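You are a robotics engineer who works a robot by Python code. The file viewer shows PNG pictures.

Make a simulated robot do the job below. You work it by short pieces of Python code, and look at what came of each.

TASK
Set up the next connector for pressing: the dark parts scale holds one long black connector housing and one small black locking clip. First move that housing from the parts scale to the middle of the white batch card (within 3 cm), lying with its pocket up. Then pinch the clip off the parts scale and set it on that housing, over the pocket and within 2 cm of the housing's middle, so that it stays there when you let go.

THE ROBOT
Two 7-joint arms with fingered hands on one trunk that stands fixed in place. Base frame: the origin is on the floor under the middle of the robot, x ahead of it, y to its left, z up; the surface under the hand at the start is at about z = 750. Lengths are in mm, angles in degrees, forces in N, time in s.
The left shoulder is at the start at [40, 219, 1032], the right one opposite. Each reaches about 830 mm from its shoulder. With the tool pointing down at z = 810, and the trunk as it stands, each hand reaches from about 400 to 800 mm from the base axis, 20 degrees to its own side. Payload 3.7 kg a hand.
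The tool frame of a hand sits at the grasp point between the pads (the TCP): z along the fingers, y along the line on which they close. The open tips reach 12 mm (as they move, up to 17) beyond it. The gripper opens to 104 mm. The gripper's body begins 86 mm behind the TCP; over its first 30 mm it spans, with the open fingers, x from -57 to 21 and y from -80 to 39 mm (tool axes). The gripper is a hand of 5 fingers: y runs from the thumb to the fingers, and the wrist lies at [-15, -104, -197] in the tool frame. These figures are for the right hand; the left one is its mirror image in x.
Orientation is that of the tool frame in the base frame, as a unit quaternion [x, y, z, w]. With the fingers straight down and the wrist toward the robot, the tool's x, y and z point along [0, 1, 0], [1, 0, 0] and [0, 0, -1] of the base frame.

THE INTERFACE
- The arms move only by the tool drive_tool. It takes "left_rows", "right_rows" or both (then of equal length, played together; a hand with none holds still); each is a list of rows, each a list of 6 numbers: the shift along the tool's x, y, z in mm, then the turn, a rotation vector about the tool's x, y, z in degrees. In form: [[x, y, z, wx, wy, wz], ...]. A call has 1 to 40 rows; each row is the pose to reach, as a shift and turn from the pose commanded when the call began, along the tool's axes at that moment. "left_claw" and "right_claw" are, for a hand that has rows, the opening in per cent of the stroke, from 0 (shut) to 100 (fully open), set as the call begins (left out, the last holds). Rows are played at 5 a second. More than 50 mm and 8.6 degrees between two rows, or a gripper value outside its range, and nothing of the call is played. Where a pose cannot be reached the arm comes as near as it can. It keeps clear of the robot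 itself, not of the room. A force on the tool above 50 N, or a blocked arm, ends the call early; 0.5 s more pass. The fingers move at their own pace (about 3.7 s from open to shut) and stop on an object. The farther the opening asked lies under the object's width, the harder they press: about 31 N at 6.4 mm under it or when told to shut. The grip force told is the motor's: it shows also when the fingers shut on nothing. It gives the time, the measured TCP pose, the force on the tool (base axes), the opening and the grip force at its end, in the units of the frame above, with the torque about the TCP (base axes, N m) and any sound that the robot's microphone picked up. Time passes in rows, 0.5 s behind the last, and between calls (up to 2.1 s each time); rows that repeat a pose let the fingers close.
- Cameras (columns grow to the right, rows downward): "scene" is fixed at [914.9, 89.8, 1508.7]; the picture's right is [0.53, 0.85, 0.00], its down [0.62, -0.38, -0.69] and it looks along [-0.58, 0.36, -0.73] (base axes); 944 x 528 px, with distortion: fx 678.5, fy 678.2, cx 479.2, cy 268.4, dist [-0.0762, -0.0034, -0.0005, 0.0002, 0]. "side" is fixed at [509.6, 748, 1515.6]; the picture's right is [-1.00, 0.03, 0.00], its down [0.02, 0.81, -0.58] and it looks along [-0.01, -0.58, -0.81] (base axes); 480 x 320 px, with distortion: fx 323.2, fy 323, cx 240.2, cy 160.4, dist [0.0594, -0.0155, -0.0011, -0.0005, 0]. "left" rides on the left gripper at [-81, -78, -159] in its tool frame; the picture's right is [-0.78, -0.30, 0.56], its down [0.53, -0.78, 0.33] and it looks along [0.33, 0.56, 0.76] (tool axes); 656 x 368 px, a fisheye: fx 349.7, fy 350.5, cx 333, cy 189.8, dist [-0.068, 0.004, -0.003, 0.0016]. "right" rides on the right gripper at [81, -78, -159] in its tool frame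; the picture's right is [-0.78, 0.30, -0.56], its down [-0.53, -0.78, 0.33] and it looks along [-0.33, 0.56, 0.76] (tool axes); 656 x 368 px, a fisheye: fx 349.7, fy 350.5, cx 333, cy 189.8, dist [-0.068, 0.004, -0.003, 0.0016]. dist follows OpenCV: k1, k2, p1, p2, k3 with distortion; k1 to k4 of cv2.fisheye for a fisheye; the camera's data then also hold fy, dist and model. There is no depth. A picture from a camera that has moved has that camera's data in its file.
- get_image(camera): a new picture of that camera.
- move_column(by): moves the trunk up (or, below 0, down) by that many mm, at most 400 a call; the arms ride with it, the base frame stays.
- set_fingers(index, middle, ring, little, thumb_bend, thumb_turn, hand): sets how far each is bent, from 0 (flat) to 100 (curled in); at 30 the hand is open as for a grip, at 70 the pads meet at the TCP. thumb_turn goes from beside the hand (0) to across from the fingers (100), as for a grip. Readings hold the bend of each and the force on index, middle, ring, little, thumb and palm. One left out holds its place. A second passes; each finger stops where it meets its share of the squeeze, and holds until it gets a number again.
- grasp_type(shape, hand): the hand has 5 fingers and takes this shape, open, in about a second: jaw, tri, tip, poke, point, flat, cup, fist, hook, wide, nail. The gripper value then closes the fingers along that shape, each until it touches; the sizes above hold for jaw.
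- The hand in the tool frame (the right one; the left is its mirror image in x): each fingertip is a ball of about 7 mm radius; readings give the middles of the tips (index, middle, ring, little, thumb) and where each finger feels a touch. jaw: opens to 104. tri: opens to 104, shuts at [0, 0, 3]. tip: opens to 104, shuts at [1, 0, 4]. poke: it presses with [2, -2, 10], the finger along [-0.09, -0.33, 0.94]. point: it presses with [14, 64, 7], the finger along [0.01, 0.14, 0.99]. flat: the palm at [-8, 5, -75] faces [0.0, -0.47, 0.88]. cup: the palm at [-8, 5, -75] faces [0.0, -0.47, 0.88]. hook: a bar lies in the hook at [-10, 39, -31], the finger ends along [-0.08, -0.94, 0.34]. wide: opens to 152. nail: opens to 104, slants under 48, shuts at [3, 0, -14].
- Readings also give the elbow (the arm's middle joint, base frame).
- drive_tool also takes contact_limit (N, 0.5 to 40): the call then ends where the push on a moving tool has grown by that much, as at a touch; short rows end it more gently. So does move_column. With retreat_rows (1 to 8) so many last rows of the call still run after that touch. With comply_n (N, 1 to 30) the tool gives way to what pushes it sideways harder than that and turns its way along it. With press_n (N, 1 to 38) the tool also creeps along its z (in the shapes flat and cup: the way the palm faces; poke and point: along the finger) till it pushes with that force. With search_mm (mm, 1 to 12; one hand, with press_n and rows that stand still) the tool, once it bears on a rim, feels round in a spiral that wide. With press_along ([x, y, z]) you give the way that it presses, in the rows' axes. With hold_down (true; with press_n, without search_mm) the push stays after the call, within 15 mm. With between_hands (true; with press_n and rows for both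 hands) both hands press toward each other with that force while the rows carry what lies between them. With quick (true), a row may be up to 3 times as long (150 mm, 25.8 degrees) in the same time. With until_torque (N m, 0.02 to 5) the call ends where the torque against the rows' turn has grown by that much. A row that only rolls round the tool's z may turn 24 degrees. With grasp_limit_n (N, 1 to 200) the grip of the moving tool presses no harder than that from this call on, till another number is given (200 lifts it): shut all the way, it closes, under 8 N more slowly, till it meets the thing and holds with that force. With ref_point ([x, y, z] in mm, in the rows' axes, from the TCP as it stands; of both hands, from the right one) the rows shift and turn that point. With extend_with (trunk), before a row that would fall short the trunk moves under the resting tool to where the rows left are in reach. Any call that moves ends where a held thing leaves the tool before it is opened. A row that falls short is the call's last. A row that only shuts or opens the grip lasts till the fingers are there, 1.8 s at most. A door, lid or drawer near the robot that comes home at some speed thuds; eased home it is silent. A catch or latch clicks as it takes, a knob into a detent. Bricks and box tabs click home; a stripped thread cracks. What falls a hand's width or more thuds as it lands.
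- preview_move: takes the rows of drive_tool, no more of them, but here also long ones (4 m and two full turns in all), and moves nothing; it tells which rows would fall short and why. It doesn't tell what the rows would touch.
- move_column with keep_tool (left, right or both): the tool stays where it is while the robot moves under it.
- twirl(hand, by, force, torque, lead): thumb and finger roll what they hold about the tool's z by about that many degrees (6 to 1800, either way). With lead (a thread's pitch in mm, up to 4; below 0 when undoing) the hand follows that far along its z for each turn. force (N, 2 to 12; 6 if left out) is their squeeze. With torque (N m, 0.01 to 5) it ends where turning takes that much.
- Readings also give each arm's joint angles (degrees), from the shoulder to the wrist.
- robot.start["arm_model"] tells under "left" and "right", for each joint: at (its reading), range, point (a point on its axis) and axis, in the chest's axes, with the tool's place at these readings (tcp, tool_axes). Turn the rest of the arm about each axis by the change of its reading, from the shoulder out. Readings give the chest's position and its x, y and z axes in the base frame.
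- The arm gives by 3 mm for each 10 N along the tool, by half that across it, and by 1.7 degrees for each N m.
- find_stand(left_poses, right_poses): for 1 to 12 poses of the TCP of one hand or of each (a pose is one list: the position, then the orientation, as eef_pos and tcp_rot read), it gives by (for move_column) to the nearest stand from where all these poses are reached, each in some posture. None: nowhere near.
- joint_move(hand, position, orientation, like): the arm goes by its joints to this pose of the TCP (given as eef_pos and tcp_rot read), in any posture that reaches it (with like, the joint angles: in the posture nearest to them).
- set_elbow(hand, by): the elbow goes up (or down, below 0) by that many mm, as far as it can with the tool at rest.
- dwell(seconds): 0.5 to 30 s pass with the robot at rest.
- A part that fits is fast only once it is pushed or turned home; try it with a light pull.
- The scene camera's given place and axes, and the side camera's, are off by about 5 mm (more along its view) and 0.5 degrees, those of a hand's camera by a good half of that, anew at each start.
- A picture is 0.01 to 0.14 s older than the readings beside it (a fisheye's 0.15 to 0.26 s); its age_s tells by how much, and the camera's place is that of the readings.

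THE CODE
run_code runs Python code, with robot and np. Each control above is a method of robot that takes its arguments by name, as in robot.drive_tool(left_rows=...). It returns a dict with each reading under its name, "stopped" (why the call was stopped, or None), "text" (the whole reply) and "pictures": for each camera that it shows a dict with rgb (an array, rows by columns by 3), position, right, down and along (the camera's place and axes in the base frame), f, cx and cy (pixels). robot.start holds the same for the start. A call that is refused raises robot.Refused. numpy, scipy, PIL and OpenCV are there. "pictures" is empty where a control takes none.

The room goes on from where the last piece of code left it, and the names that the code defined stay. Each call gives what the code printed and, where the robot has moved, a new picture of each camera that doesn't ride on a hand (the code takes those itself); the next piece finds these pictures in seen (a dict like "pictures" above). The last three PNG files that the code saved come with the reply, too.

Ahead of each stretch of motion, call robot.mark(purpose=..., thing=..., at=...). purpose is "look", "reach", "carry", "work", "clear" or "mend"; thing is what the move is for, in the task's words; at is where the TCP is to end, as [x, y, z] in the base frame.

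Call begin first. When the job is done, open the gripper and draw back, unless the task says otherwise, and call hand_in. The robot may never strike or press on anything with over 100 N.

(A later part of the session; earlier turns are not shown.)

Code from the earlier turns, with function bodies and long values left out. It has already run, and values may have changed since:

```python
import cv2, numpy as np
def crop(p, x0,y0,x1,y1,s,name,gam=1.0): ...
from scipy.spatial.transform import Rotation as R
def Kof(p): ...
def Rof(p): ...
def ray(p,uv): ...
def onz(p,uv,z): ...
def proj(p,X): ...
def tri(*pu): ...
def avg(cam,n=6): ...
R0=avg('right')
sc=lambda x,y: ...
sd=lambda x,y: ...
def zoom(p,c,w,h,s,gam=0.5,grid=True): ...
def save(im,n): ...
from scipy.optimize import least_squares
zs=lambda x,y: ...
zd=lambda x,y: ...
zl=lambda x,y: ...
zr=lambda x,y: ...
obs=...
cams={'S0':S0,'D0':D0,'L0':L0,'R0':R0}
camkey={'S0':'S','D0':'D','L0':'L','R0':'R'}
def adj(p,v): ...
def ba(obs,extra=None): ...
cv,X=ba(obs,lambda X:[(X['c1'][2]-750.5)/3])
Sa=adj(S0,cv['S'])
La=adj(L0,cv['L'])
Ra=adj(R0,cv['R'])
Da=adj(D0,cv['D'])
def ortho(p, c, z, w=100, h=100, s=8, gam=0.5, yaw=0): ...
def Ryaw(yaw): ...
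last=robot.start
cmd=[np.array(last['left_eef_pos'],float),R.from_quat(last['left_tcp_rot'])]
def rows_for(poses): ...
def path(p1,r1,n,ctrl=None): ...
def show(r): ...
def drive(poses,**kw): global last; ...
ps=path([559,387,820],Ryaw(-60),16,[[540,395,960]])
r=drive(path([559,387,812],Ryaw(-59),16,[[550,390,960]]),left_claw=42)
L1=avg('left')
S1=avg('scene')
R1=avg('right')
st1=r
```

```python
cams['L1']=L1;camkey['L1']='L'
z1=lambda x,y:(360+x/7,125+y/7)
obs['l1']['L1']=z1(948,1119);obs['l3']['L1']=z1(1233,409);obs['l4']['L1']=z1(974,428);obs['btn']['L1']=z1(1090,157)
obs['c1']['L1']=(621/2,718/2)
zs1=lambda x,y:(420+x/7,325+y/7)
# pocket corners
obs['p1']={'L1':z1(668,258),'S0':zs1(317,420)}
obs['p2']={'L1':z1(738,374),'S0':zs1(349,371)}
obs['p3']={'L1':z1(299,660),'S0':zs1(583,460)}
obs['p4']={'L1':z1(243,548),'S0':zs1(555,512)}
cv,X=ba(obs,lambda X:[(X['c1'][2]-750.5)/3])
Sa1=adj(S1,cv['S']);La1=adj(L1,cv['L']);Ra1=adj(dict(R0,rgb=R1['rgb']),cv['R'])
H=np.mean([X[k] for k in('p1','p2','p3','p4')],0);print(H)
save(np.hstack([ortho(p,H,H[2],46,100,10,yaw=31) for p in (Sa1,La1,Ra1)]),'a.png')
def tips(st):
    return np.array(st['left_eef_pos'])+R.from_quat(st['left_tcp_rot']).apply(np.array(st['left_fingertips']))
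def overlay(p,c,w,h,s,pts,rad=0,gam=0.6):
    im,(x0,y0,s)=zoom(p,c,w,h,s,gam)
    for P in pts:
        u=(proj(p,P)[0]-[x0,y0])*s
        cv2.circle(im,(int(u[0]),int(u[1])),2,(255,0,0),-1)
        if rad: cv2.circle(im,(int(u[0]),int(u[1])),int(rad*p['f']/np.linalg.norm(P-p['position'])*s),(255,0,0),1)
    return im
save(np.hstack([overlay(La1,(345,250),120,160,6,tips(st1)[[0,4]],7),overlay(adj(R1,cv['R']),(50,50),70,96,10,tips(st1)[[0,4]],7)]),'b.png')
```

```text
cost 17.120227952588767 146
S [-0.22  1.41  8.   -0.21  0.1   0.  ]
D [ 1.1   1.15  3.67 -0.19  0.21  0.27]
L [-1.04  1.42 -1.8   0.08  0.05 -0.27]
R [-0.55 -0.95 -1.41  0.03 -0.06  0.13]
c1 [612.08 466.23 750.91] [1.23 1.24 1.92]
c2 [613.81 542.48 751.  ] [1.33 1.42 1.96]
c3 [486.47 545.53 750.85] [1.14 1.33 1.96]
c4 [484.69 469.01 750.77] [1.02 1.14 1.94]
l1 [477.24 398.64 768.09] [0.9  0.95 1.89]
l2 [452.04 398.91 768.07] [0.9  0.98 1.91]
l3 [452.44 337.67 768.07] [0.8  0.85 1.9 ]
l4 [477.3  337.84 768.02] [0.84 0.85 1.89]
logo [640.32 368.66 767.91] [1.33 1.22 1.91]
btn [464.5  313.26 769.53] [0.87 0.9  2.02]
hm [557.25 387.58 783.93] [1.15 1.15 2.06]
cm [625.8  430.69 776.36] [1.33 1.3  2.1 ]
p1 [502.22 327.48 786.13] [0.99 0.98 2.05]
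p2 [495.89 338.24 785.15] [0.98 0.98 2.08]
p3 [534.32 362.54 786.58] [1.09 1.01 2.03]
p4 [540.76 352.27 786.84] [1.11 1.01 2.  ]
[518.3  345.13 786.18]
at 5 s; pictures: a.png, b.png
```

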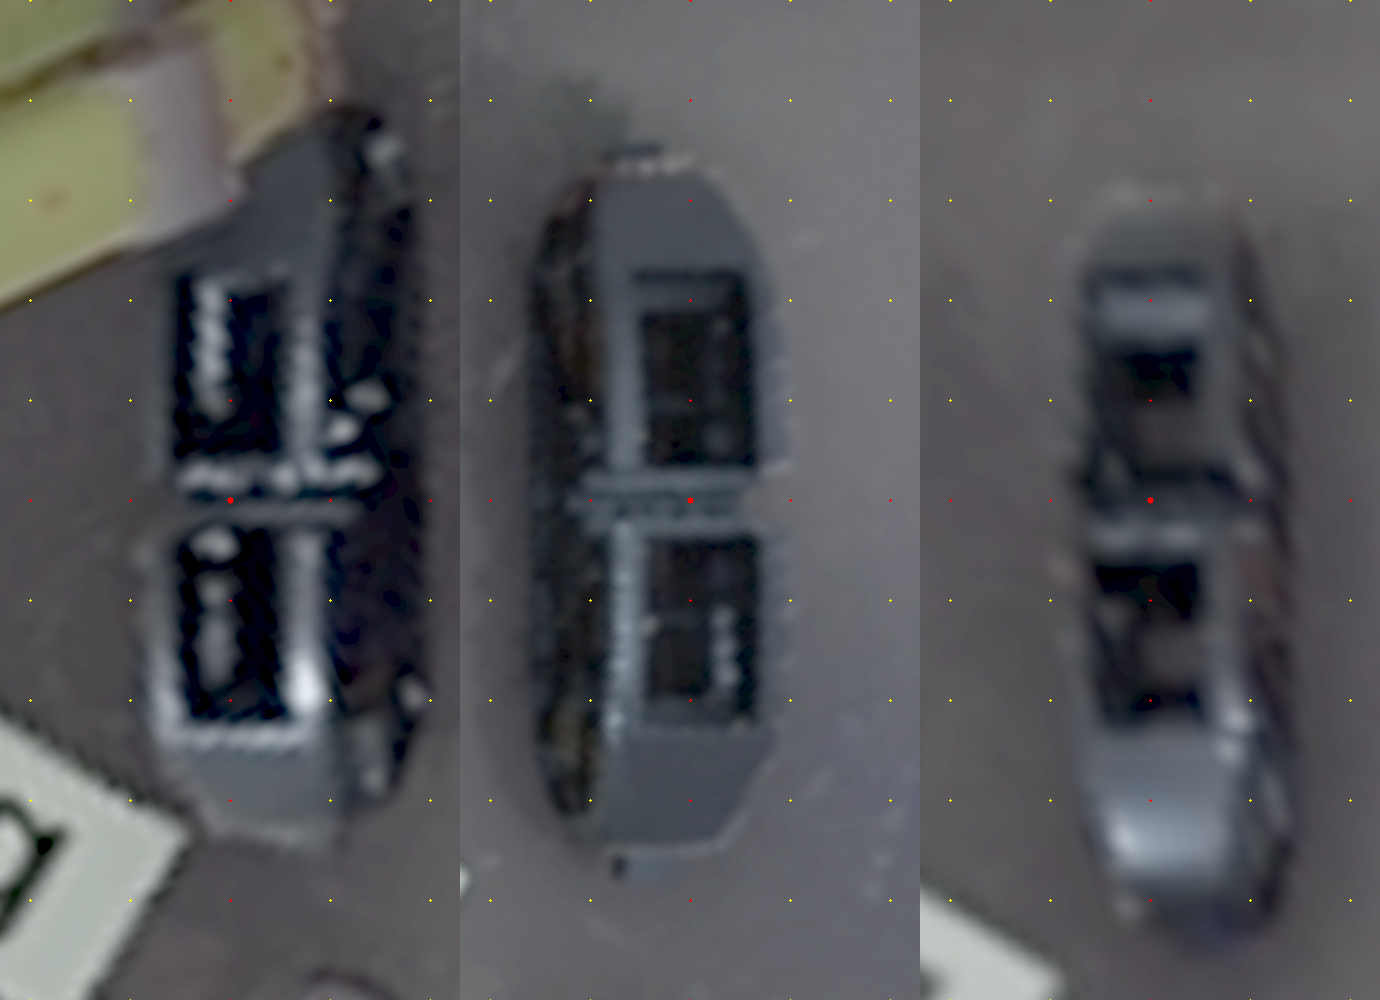

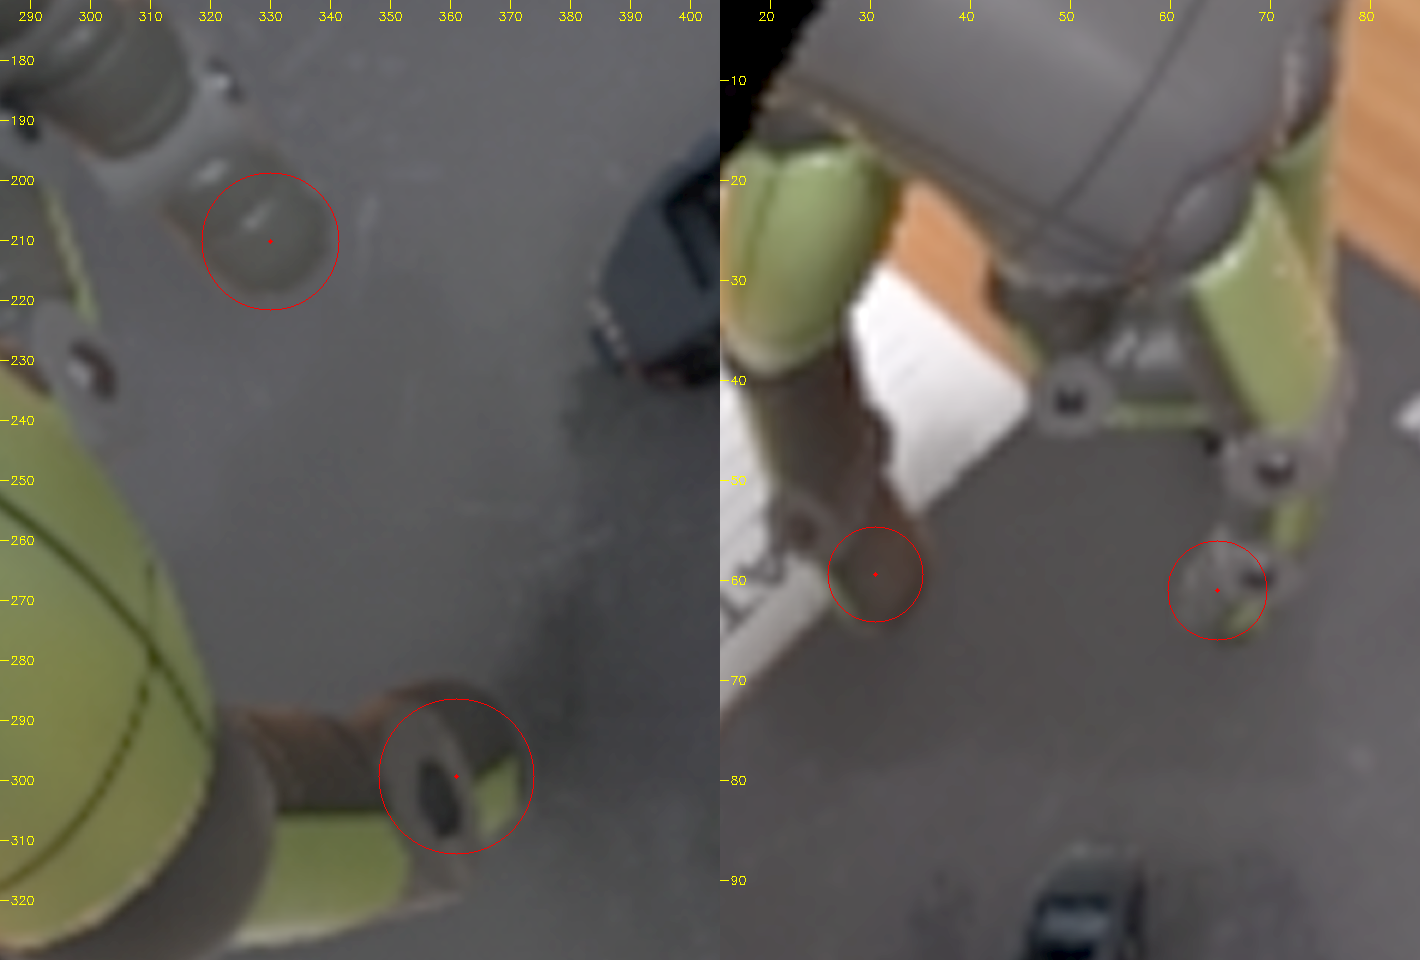

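```python
known=[('L1',tips(st1)[0],(328.3,207.8),1.0),('L1',tips(st1)[4],(359.5,296.5),1.2)]
def ba(obs,extra=None,verbose=True):
    names=list(obs);X0=[tri(*[(cams[c],u) for c,u in obs[n].items()])[0] for n in names]
    ks=['S','D','L','R'];sig={'S':[4,4,7,.4,.4,.4],'D':[4,4,7,.4,.4,.4],'L':[2,2,3,.25,.25,.25],'R':[2,2,3,.25,.25,.25]}
    Ls=[c for c in cams if camkey[c]=='L'];n0=24+6*len(Ls)
    def un(v):
        cv={k:v[6*i:6*i+6] for i,k in enumerate(ks)};pv={k:v[24+6*i:30+6*i] for i,k in enumerate(Ls)}
        X=dict(zip(names,v[n0:].reshape(-1,3)));ac={c:adj(cams[c],cv[camkey[c]]+pv.get(c,0)) for c in cams}
        return cv,pv,X,ac
    def f(v):
        r=[];cv,pv,X,ac=un(v)
        for k in ks:r+=list(cv[k]/sig[k])
        for k in Ls:r+=list(pv[k]/[.3,.3,.3,.06,.06,.06])
        for n in names:
            for c,u in obs[n].items(): r+=list((proj(ac[c],X[n])[0]-u)/(0.35 if n[0] in 'cl' and n[1].isdigit() else 0.7))
        for c,P,u,s in known: r+=list((proj(ac[c],P)[0]-u)/s)
        for a,b in[('c1','c2'),('c1','c3'),('c1','c4'),('l1','l2'),('l1','l3'),('l1','l4'),('l1','logo')]: r.append((X[a][2]-X[b][2])/0.3)
        if extra: r+=extra(X)
        return np.array(r)
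    s=least_squares(f,np.r_[np.zeros(n0),np.ravel(X0)])
    print('cost',s.cost,len(s.fun)-len(s.x))
    cv,pv,X,ac=un(s.x)
    if verbose:
        for k in cv:print(k,cv[k])
        for n in names:print(n,X[n])
    return cv,X,ac
cv,X,ac=ba(obs,lambda X:[(X['c1'][2]-750.5)/2])
H=np.mean([X[k] for k in('p1','p2','p3','p4')],0);print(H)
ps=path([H[0],H[1],781],Ryaw(-59),9,[[H[0],H[1],822],[H[0],H[1],815]])
print(robot.preview_move(left_rows=rows_for(ps+[([520,350,820],Ryaw(-59)),([545,450,820],Ryaw(-35)),([549,506,763],Ryaw(-18)),([590,470,820],Ryaw(-18)),([626,430,779],Ryaw(-18))]))['text'])
for p,r in ps: print(p)
```

```text
cost 17.923452671421916 78
S [ 0.1   1.51  8.51 -0.21  0.1  -0.09]
D [ 1.39  1.58  3.32 -0.26  0.21  0.21]
L [ 0.11  2.63 -1.82  0.05 -0.07 -0.31]
R [-0.88 -0.79 -1.46  0.04 -0.11  0.07]
c1 [611.62 467.48 749.74]
c2 [613.26 543.88 749.81]
c3 [485.73 546.73 749.7 ]
c4 [484.05 470.09 749.63]
l1 [476.67 399.64 766.77]
l2 [451.44 399.84 766.76]
l3 [451.91 338.57 766.74]
l4 [476.8  338.76 766.71]
logo [640.02 369.8  766.67]
btn [464.02 314.12 768.17]
hm [556.81 388.63 782.72]
cm [625.41 431.88 775.21]
p1 [501.76 328.4  784.83]
p2 [495.4  339.17 783.84]
p3 [533.86 363.55 785.32]
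p4 [540.33 353.27 785.58]
[517.84 346.1  784.89]
left hand would fall short: row 14 (row 14: joint 1, 5 at its end (1 is at the shoulder); short by 10.0 mm and 0.0 degrees; another posture of the arm reaches the last pose; with extend_with the robot looks for a place from which the rows are in reach)
left fingertips at the last pose, as now bent (base frame): [[653.0, 421.0, 776.0], [624.0, 440.0, 827.0], [627.0, 456.0, 835.0], [629.0, 467.0, 842.0], [597.0, 440.0, 777.0]]
[554.91 382.93 812.97]
[545.3  373.39 814.95]
[534.57 362.72 816.18]
[525.99 354.2  814.92]
[520.82 349.07 810.17]
[518.55 346.81 802.17]
[517.92 346.18 792.6 ]
[517.84 346.1  784.4 ]
[517.84 346.1  781.  ]
at 5 s; pictures: scene, side
```

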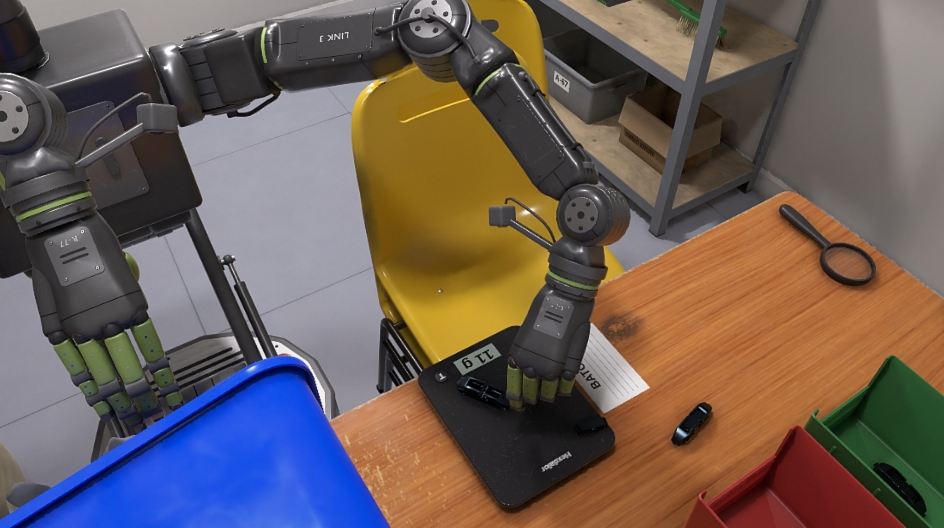

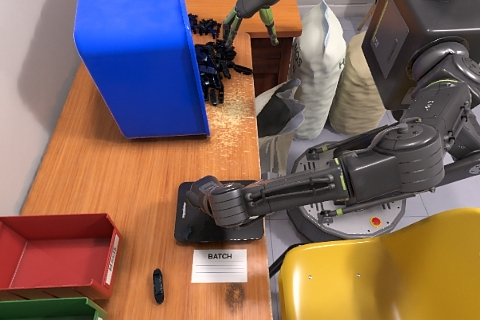

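```python
am=robot.start['arm_model']['left'];q0=np.array(am['at']);rng=np.array(am['range']);AP=np.array(am['point']);AX=np.array(am['axis']);AX/=np.linalg.norm(AX,axis=1)[:,None]
def fk(q,chest=np.array([1.,3.,1032.])):
    M=np.eye(3);t=np.zeros(3);pts=[]
    for i in range(7):
        pts.append(M@AP[i]+t+chest)
        Ri=R.from_rotvec(AX[i]*np.radians(q[i]-q0[i])).as_matrix()
        t=t+M@(AP[i]-Ri@AP[i]);M=M@Ri
    return M@np.array(am['tcp'])+t+chest,R.from_matrix(M@np.array(am['tool_axes']).T),np.array(pts)
q1=np.array(st1['left_joint angles']);p,r,pts=fk(q1);print(p,r.as_quat(),pts[3])
def ik(P,Rr,qs,fix=None,dz=0):
    ch=np.array([1.,3.,1032.+dz])
    def f(q):
        p,r,_=fk(q,ch);e=np.r_[p-P,np.degrees((r*Rr.inv()).as_rotvec())*3]
        return np.r_[e,(q[fix[0]]-fix[1])] if fix else np.r_[e,(q-qs)*1e-3]
    s=least_squares(f,qs);return s.x,np.abs(s.fun).max(),fk(s.x,ch)[2][3]
np.set_printoptions(precision=1,linewidth=160)
for name,P,y in[('house',[518,346,780],-59),('card',[549,507,763],-18),('clip',[626,431,777],-18)]:
    for dz in (0,-60):
        print(name,dz);qs=q1.copy()
        for j5 in (165,160,150,140,130,120,110,100):
            q,e,el=ik(np.array(P),Ryaw(y),qs,(4,j5),dz);qs=q;print('  ',q,round(e,1),el,'OK' if np.all((q>rng[:,0])&(q<rng[:,1])) else '')
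```

```text
[557.93 387.17 816.74] [ 0.96  0.27  0.   -0.  ] [ 238.46  457.95 1105.5 ]
house 0
   [-58.5 128.5  25.   80.  165.  -41.5 -80.8] 0.0 [ 224.2  462.6 1125. ] 
   [-60.1 126.7  28.9  80.  160.  -42.2 -77.5] 0.0 [ 220.2  468.5 1116.9] OK
   [-64.4 122.9  38.1  80.  150.  -44.2 -71.2] 0.0 [ 212.3  479.3 1098.6] OK
   [-70.8 119.5  49.8  80.  140.  -47.2 -65.2] 0.0 [ 204.8  488.5 1077.1] 
   [-80.5 116.6  65.2  80.  130.  -51.3 -59.8] 0.0 [ 198.   495.5 1051.6] 
   [-93.9 115.   84.9  80.  120.  -56.7 -55.2] 0.0 [ 192.4  499.  1021.7] 
   [-109.6  115.8  107.9   80.   110.   -63.3  -51.6] 0.0 [188.8 497.4 987.3] 
   [-123.9  119.4  130.1   80.   100.   -71.2  -49.4] 0.0 [188.4 488.8 950. ] 
house -60
   [-48.6 129.9  21.   81.  165.  -46.7 -76.5] 0.0 [ 209.9  458.3 1097.8] 
   [-50.1 127.8  25.   81.  160.  -47.4 -73.3] 0.0 [ 206.5  465.2 1088.7] OK
   [-54.2 123.6  34.5  81.  150.  -49.6 -66.9] 0.0 [ 200.2  477.8 1068.3] OK
   [-60.8 119.5  46.7  81.  140.  -52.9 -60.9] 0.0 [ 194.9  488.6 1044.2] OK
   [-71.  116.2  63.1  81.  130.  -57.4 -55.5] 0.0 [ 191.1  496.6 1015.9] 
   [-85.6 114.3  84.4  81.  120.  -63.1 -50.9] 0.0 [189.3 500.7 983.1] 
   [-102.8  115.2  109.1   81.   110.   -70.2  -47.3] 0.0 [190.6 499.  946.4] 
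   [-117.7  119.3  132.2   81.   100.   -78.4  -45. ] 0.0 [195.7 489.6 907.6] 
card 0
   [-61.8 123.1  19.8  64.9 165.  -31.  -57.9] 0.0 [ 207.4  481.7 1101.7] 
   [-62.9 121.7  23.2  64.9 160.  -31.5 -54.9] 0.0 [ 203.5  485.4 1096.5] OK
   [-65.7 118.9  30.9  64.9 150.  -33.  -49.1] 0.0 [ 195.7  492.5 1084.9] OK
   [-70.  116.1  40.4  64.9 140.  -35.1 -43.7] 0.0 [ 188.1  498.9 1071.1] 
   [-76.6 113.5  52.7  64.9 130.  -38.  -38.8] 0.0 [ 180.9  504.4 1054.7] 
   [-86.3 111.4  68.7  64.9 120.  -41.7 -34.7] 0.0 [ 174.2  508.4 1035.2] 
   [-99.4 110.5  89.   64.9 110.  -46.4 -31.6] 0.0 [ 168.7  510.1 1012.1] 
   [-114.3  111.5  111.8   64.9  100.   -52.1  -29.6] 0.0 [165.4 508.4 985.6] 
card -60
   [-50.2 125.6  11.8  66.8 165.  -35.5 -54.2] 0.0 [ 197.5  475.4 1078.8] 
   [-50.9 123.9  15.1  66.8 160.  -36.  -51.2] 0.0 [ 193.5  480.1 1073. ] OK
   [-53.  120.6  22.5  66.8 150.  -37.6 -45.5] 0.0 [ 186.   488.9 1060.1] OK
   [-56.6 117.3  31.6  66.8 140.  -40.  -40.2] 0.0 [ 179.   497.  1044.7] OK
   [-62.4 114.   43.5  66.8 130.  -43.1 -35.5] 0.0 [ 172.7  504.1 1026.4] OK
   [-71.8 111.1  59.6  66.8 120.  -47.2 -31.4] 0.0 [ 167.6  509.6 1004.8] 
   [-85.9 109.3  81.1  66.8 110.  -52.2 -28.4] 0.0 [164.3 512.7 979.5] 
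   [-103.   109.7  106.4   66.8  100.   -58.2  -26.4] 0.0 [163.9 512.1 951.1] 
clip 0
   [-69.7 137.1  26.1  56.1 165.  -31.2 -47. ] 0.0 [ 270.3  429.4 1099.5] 
   [-70.6 135.9  29.4  56.1 160.  -31.6 -44.3] 0.0 [ 267.6  433.7 1095.2] 
   [-72.8 133.5  36.6  56.1 150.  -32.9 -39. ] 0.0 [ 262.1  441.9 1085.4] 
   [-75.8 131.1  44.9  56.1 140.  -34.8 -34.1] 0.0 [ 256.7  449.5 1073.8] 
   [-79.8 129.   54.6  56.1 130.  -37.4 -29.8] 0.0 [ 251.4  456.3 1059.9] 
   [-85.  127.1  66.1  56.1 120.  -40.7 -26.1] 0.0 [ 246.6  461.8 1043.6] 
   [-91.6 125.9  79.5  56.1 110.  -44.7 -23.3] 0.0 [ 242.4  465.4 1024.4] 
   [-99.4 125.7  94.8  56.1 100.  -49.5 -21.6] 0.0 [ 239.4  466.1 1002.5] 
clip -60
   [-60.8 138.4  21.1  57.5 165.  -35.9 -43.8] 0.0 [ 260.8  425.1 1075.3] 
   [-61.6 137.   24.5  57.5 160.  -36.4 -41.2] 0.0 [ 258.2  430.1 1070.6] OK
   [-63.7 134.2  32.   57.5 150.  -37.8 -36. ] 0.0 [ 253.1  439.8 1059.8] OK
   [-66.6 131.5  40.7  57.5 140.  -39.9 -31.3] 0.0 [ 248.5  448.8 1047. ] 
   [-70.6 128.9  50.7  57.5 130.  -42.7 -27.1] 0.0 [ 244.3  456.8 1031.7] 
   [-76.1 126.7  62.7  57.5 120.  -46.2 -23.6] 0.0 [ 240.9  463.4 1013.8] 
   [-83.1 125.2  76.8  57.5 110.  -50.5 -20.9] 0.0 [238.6 467.8 993.1] 
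   [-91.4 124.8  92.8  57.5 100.  -55.5 -19.2] 0.0 [238.  469.1 969.8]
at 5 s; pictures: none, as the robot has not moved
```

```python
np.set_printoptions(precision=2)
G=np.array([518.4,345.6,780.])
robot.mark(purpose='reach',thing='connector housing',at=list(map(float,G)))
r=drive(path(G,Ryaw(-58.5),9,[[G[0],G[1],816],[G[0],G[1],812]]),left_claw=35)
L2=avg('left');S2=avg('scene');R2=avg('right');st2=r
save(zoom(L2,(350,250),200,170,6,0.6)[0],'a.png')
save(zoom(R2,(70,100),140,170,6,0.6)[0],'b.png')
```

```text
stopped None
time 7.3
left_eef_pos [517.6, 345.4, 781.6]
left_tcp_rot [0.962, 0.272, -0.001, 0.0]
left_force [0.2, 0.5, 0.7]
left_wrist_torque [0.0, -0.01, -0.01]
left_grip_width 35.6
left_grasp_force 0.1
left_shape tip
left_bend [56.0, 93.0, 95.0, 96.0, 55.0, 100.0]
left_finger forces [0.0, 0.1, 0.0, 0.0, 0.0, 0.0]
left_fingertips [[-0.1, 24.9, 3.7], [9.1, -4.0, -46.6], [24.9, -7.0, -55.9], [37.7, -7.9, -62.1], [-0.1, -25.6, 3.1]]
left_joint angles [-61.0, 124.4, 33.2, 80.9, 153.6, -42.9, -72.6]
left_elbow [210.7, 473.0, 1112.8]
chest position [1.5, 2.5, 1032.7]
left joints allow a turn about the tool's z of [20.0, -50.0]
at 7 s; pictures: scene, side, a.png, b.png
```

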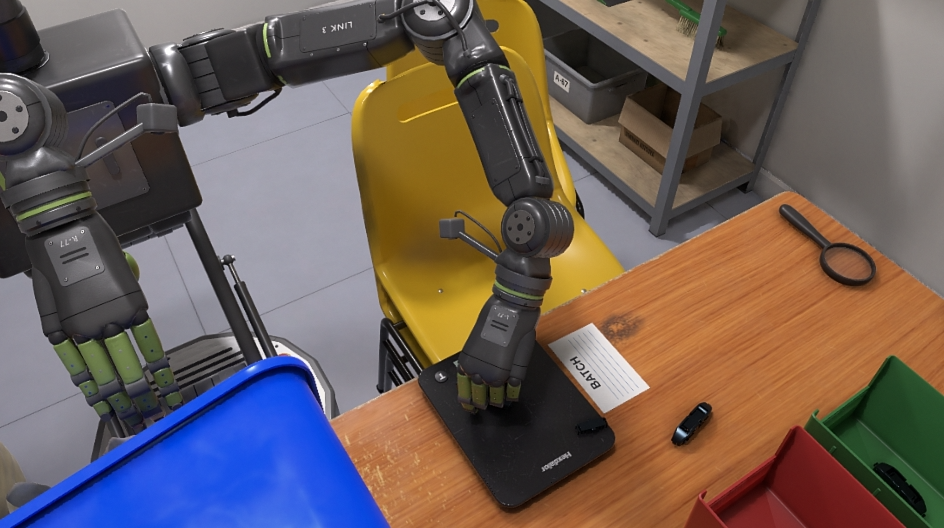

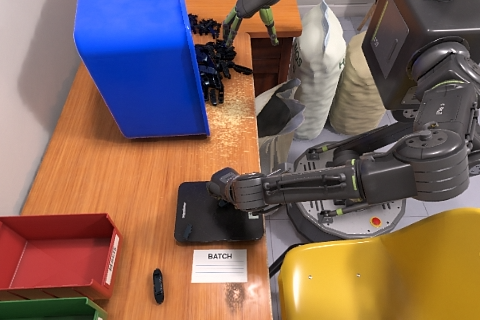

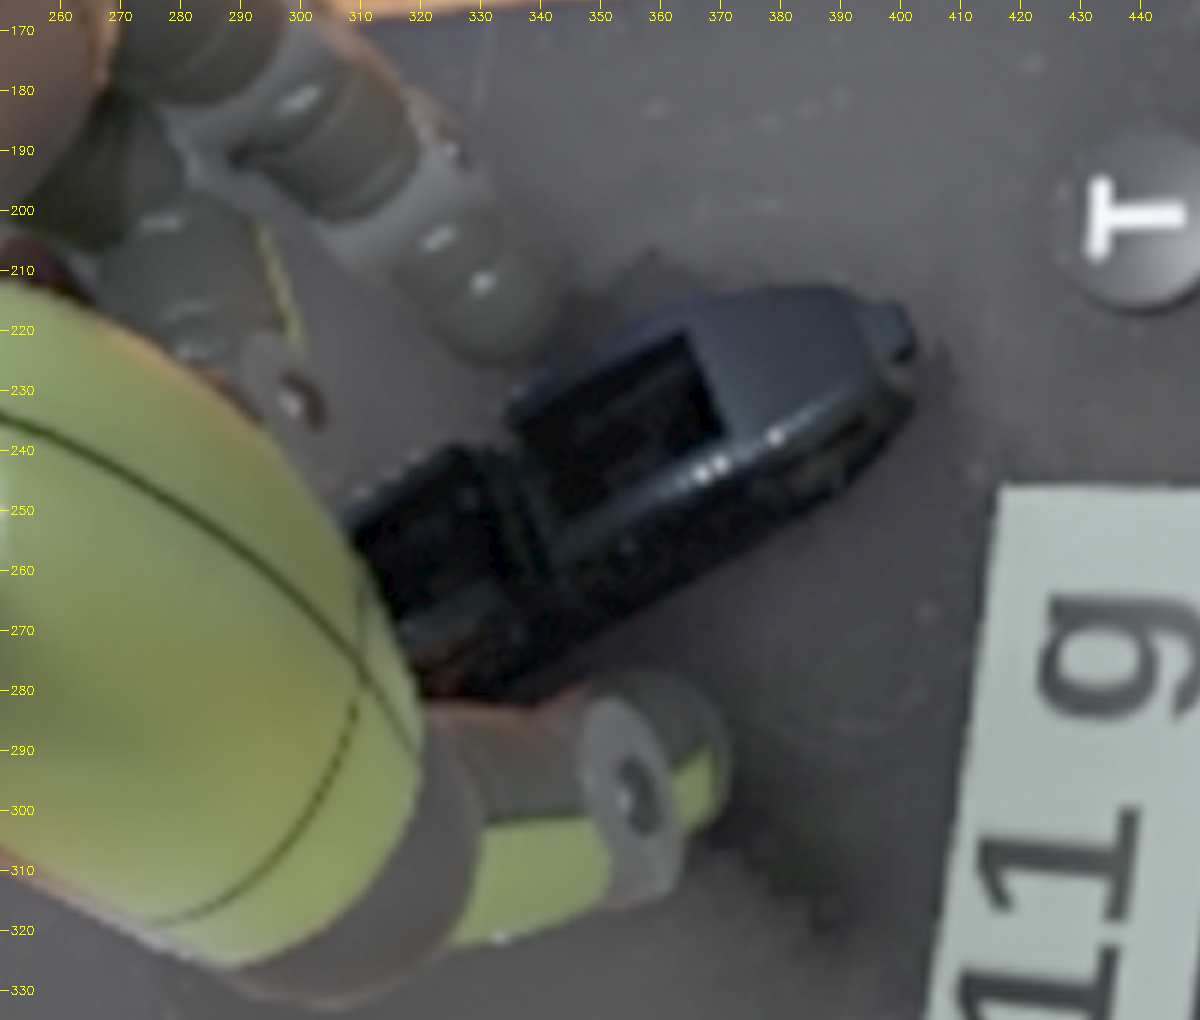

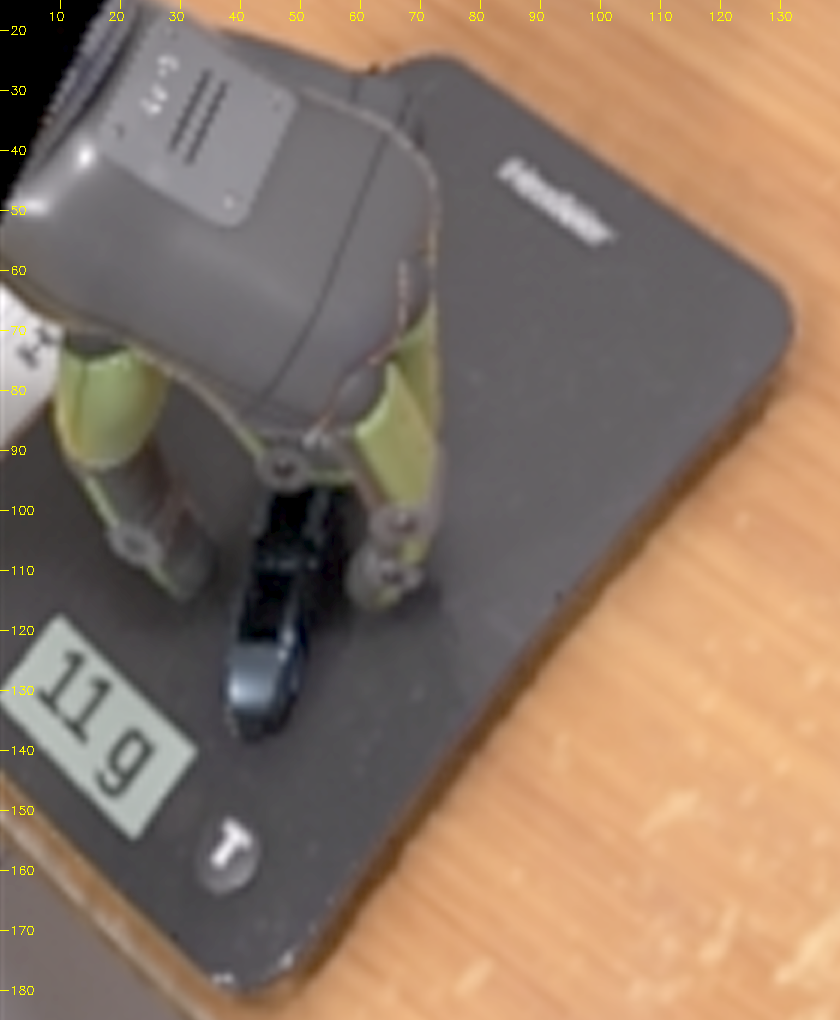

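```python
G2=G-[0,0,1.5]
r=drive([(G2,cmd[1])]*6,left_claw=0,grasp_limit_n=8)
L3=avg('left');R3=avg('right');st3=r
save(np.hstack([zoom(L3,(350,250),140,170,5,0.6)[0],zoom(R3,(70,100),140,170,5,0.6)[0]]),'a.png')
# clearance of the right hand to the blue bin
print(tri((ac['S0'],(298,360)),(ac['D0'],(181,28))), tips(r)[0], proj(ac['D0'],[[532,27,1015],[530,27,1060]]))
```

```text
stopped None
time 9.0
left_eef_pos [517.0, 346.3, 781.2]
left_tcp_rot [0.962, 0.272, 0.0, 0.001]
left_force [-0.3, -0.4, 2.8]
left_wrist_torque [-0.04, 0.02, -0.02]
left_grip_width 12.1
left_grasp_force 8.0
left_shape tip
left_bend [65.0, 96.0, 98.0, 99.0, 64.0, 100.0]
left_finger forces [11.2, 0.0, 0.0, 0.0, 8.2, 0.0]
left_fingertips [[-1.4, 11.9, 4.5], [8.7, -3.1, -52.1], [25.5, -7.3, -60.6], [36.5, -7.2, -66.0], [-0.4, -15.9, 2.8]]
left_joint angles [-61.3, 124.2, 33.4, 80.7, 153.7, -42.9, -72.8]
left_elbow [214.6, 474.7, 1110.3]
chest position [0.9, 1.9, 1031.2]
left_mean force [0.12, -0.6, 2.5]
left_touch [[-0.5, 9.0, 6.1], None, None, None, [-0.2, -9.6, 3.6]]
right_mean force [-0.11, 0.12, -0.01]
left joints allow a turn about the tool's z of [20.0, -50.0]
(array([ 611.97,  130.35, 1116.95]), [1.0, 1.0]) [522.04 335.42 776.72] [[221.75  41.05]
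 [221.69  24.34]]
at 9 s; pictures: scene, side, a.png
```

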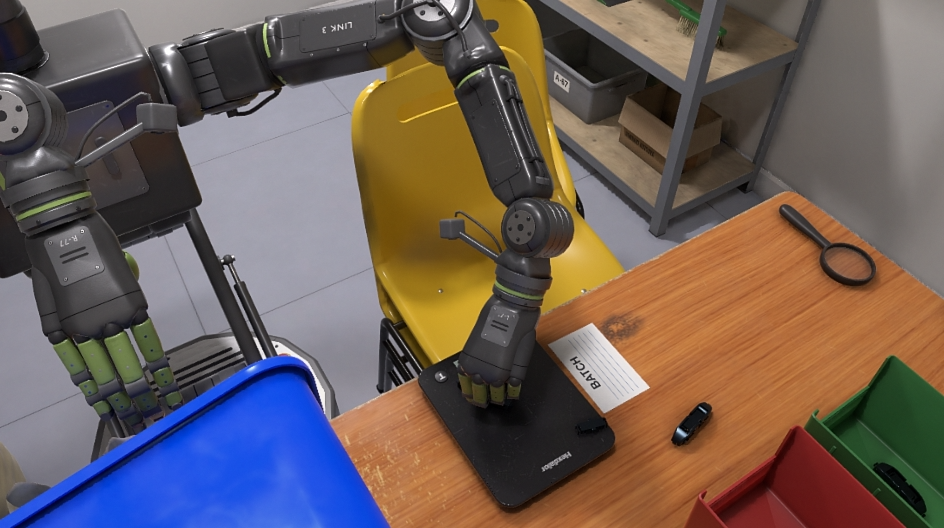

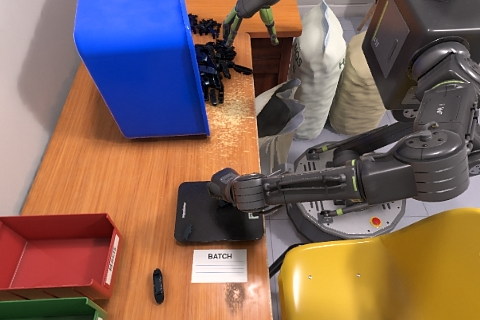

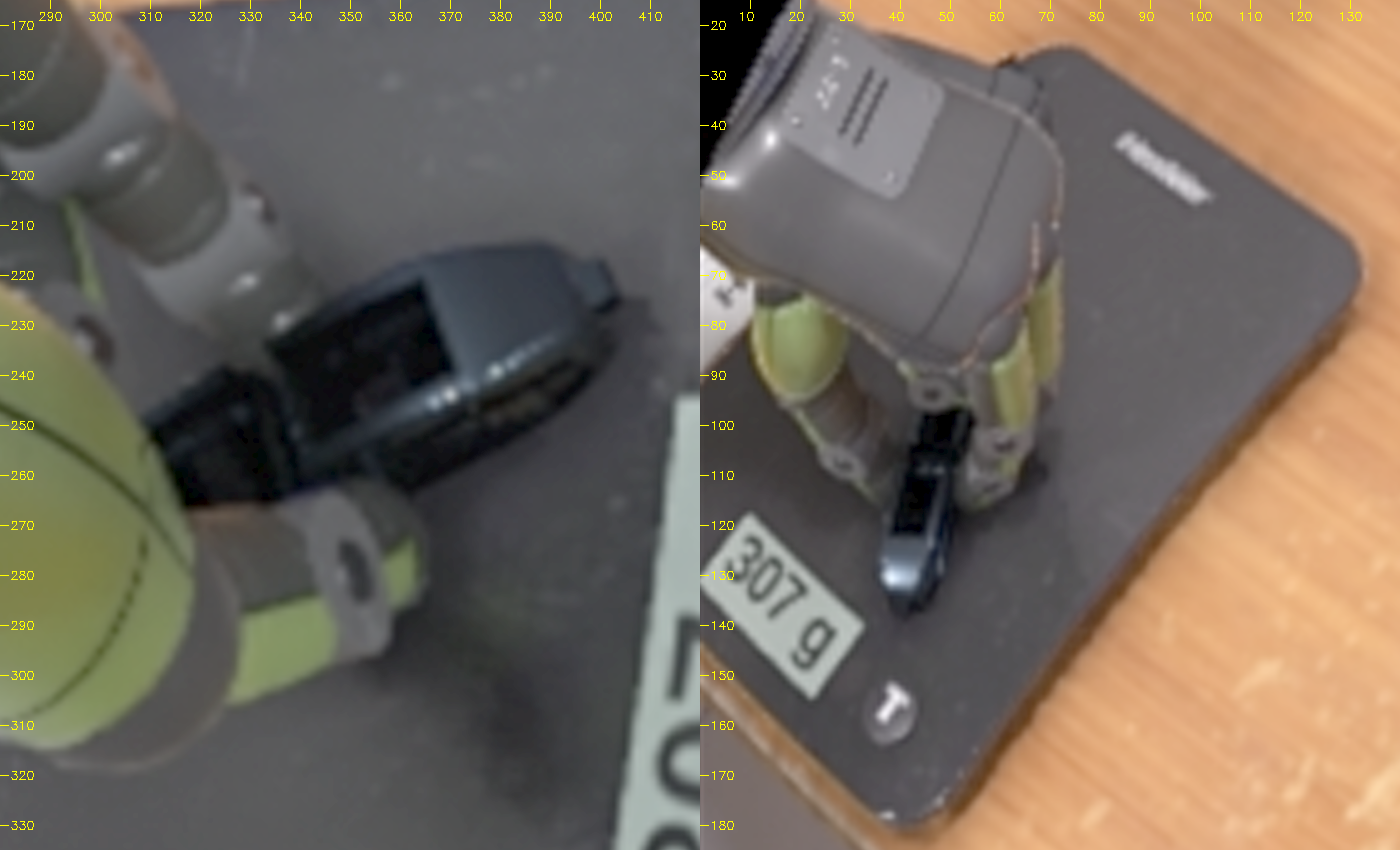

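```python
C=np.mean([X[k] for k in('c1','c2','c3','c4')],0);print(C)
robot.mark(purpose='carry',thing='connector housing',at=[550.5,507,764])
ps=path([551,507,824],Ryaw(-12),14,[[G[0],G[1],830],[535,420,826]])
print(robot.preview_move(left_rows=rows_for(ps))['text'])
r=drive(ps)
L4=avg('left');S4=avg('scene');st4=r
save(zoom(L4,(328,184),656,368,2,0.7,False)[0],'a.png')
save(zoom(S4,(590,370),160,140,6,0.6)[0],'b.png')
```

```text
[548.67 507.05 749.72]
every row is in reach
left fingertips at the last pose, as now bent (base frame): [[562.0, 504.0, 821.0], [550.0, 517.0, 877.0], [549.0, 533.0, 885.0], [551.0, 544.0, 891.0], [535.0, 511.0, 822.0]]
stopped None
time 12.3
left_eef_pos [551.5, 508.1, 825.2]
left_tcp_rot [0.777, 0.629, -0.001, 0.002]
left_force [-0.2, -0.6, -0.2]
left_wrist_torque [-0.02, 0.03, 0.03]
left_grip_width 11.2
left_grasp_force 7.6
left_shape tip
left_bend [65.0, 100.0, 100.0, 100.0, 65.0, 100.0]
left_finger forces [7.7, 0.0, 0.0, 0.1, 7.8, 0.0]
left_fingertips [[-1.0, 13.5, 3.5], [8.2, -2.4, -58.1], [24.8, -3.8, -64.3], [37.0, -5.8, -69.6], [-0.1, -15.4, 3.4]]
left_joint angles [-49.2, 121.3, 18.8, 70.3, 145.0, -33.6, -34.9]
left_elbow [182.2, 485.0, 1129.8]
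chest position [0.9, 2.6, 1032.0]
left_touch [[-0.4, 8.1, 4.1], None, None, None, [0.1, -10.1, 2.1]]
left joints allow a turn about the tool's z of [30.0, -30.0]
at 12 s; pictures: scene, side, a.png, b.png
```

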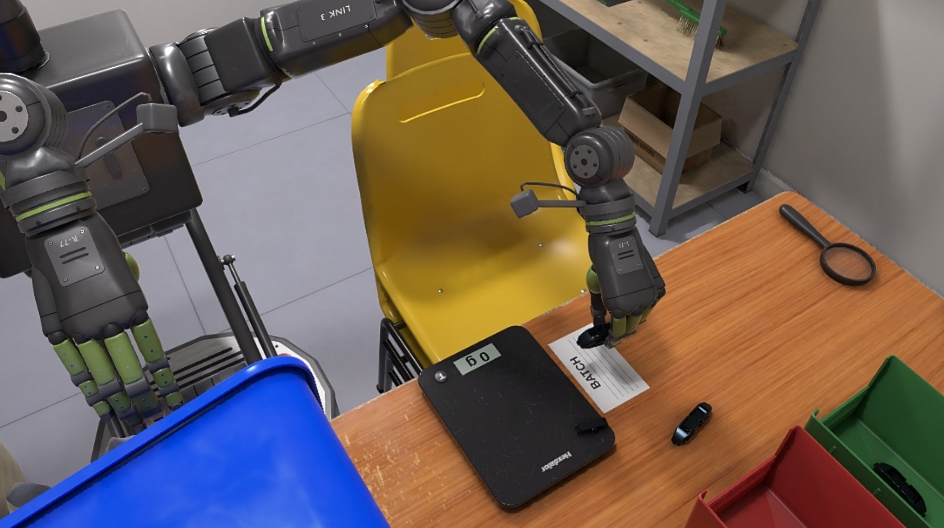

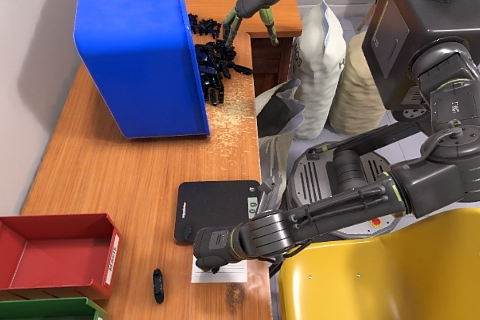

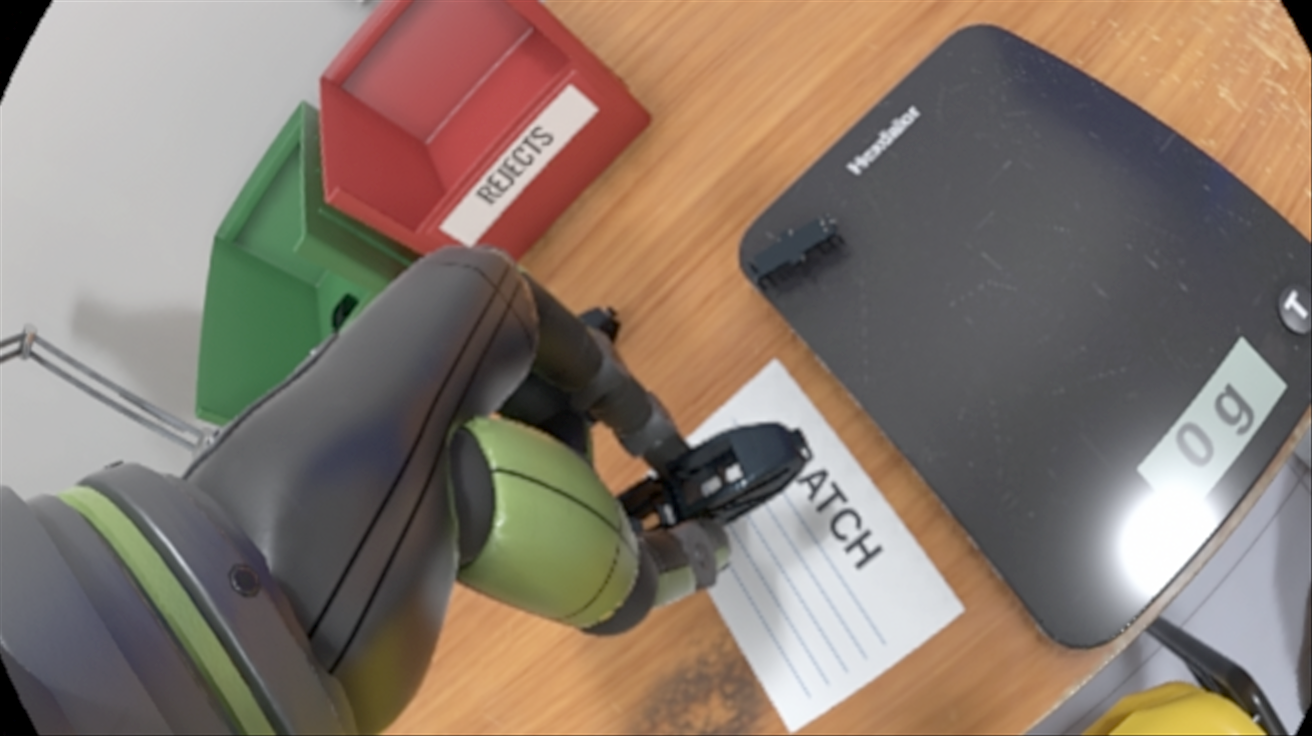

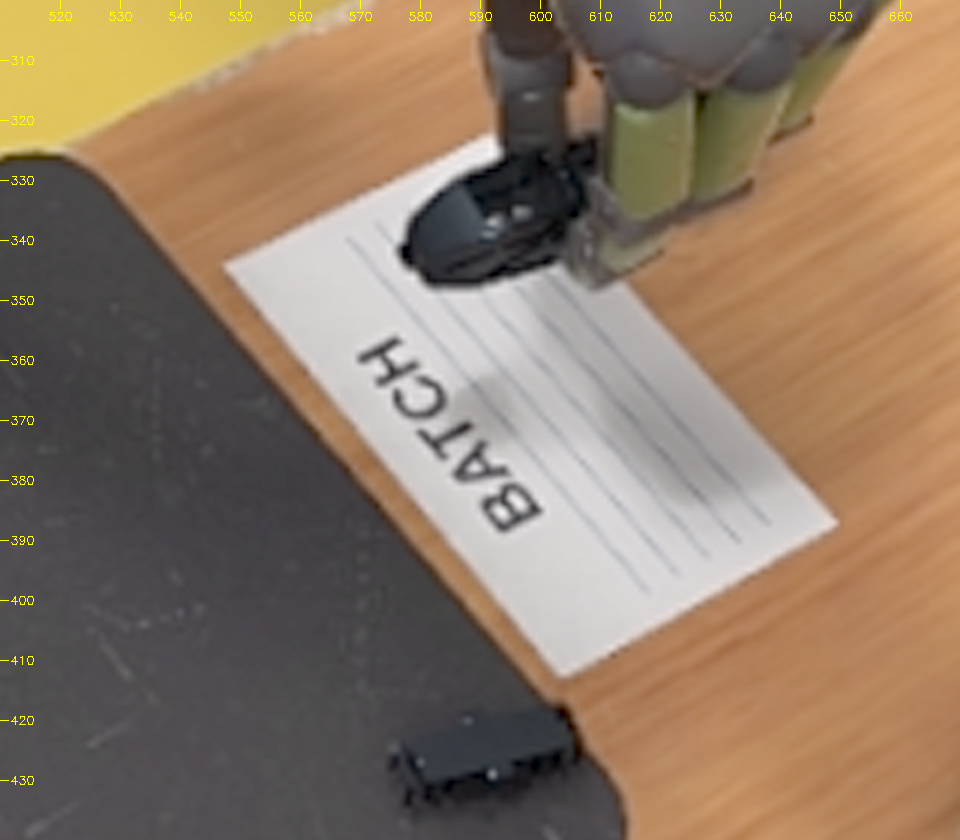

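```python
r=robot.move_column(by=-61,contact_limit=3);show(r);last=r;st5=r
print(r['right_eef_pos'],r['right_force'])
cmd[0]=cmd[0]+[0,0,r['trunk travel left (down, up)'][1]*-1+202]
print(cmd[0])
L5=avg('left');S5=avg('scene');R5=avg('right')
save(zoom(L5,(328,184),656,368,2,0.7,False)[0],'a.png')
save(np.hstack([zoom(S5,(590,370),120,120,6,0.6)[0],zoom(R5,(60,60),120,120,6,0.6)[0]]),'b.png')
save(zoom(L4,(398,128),70,60,16,0.5)[0],'c.png')
```

```text
stopped None
time 16.6
left_eef_pos [548.9, 507.5, 765.0]
left_tcp_rot [0.777, 0.629, -0.001, 0.001]
left_force [0.3, 0.5, 0.2]
left_wrist_torque [0.04, 0.03, -0.03]
left_grip_width 11.2
left_grasp_force 7.8
left_shape tip
left_bend [65.0, 100.0, 100.0, 100.0, 65.0, 100.0]
left_finger forces [7.8, 0.1, 0.1, 0.0, 7.8, 0.0]
left_fingertips [[-1.0, 13.5, 3.5], [8.2, -2.4, -58.1], [24.8, -3.8, -64.3], [37.0, -5.8, -69.6], [-0.1, -15.4, 3.4]]
left_joint angles [-49.2, 121.3, 18.8, 70.3, 145.0, -33.6, -35.0]
left_elbow [180.9, 485.9, 1065.0]
chest position [0.4, 1.3, 971.4]
left_touch [[-1.3, 8.2, 3.6], None, None, None, [-0.3, -9.5, 2.2]]
[457.9, 28.7, 954.7] [0.1, -0.3, -0.2]
[551. 507. 763.]
at 17 s; pictures: scene, side, a.png, b.png, c.png
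```

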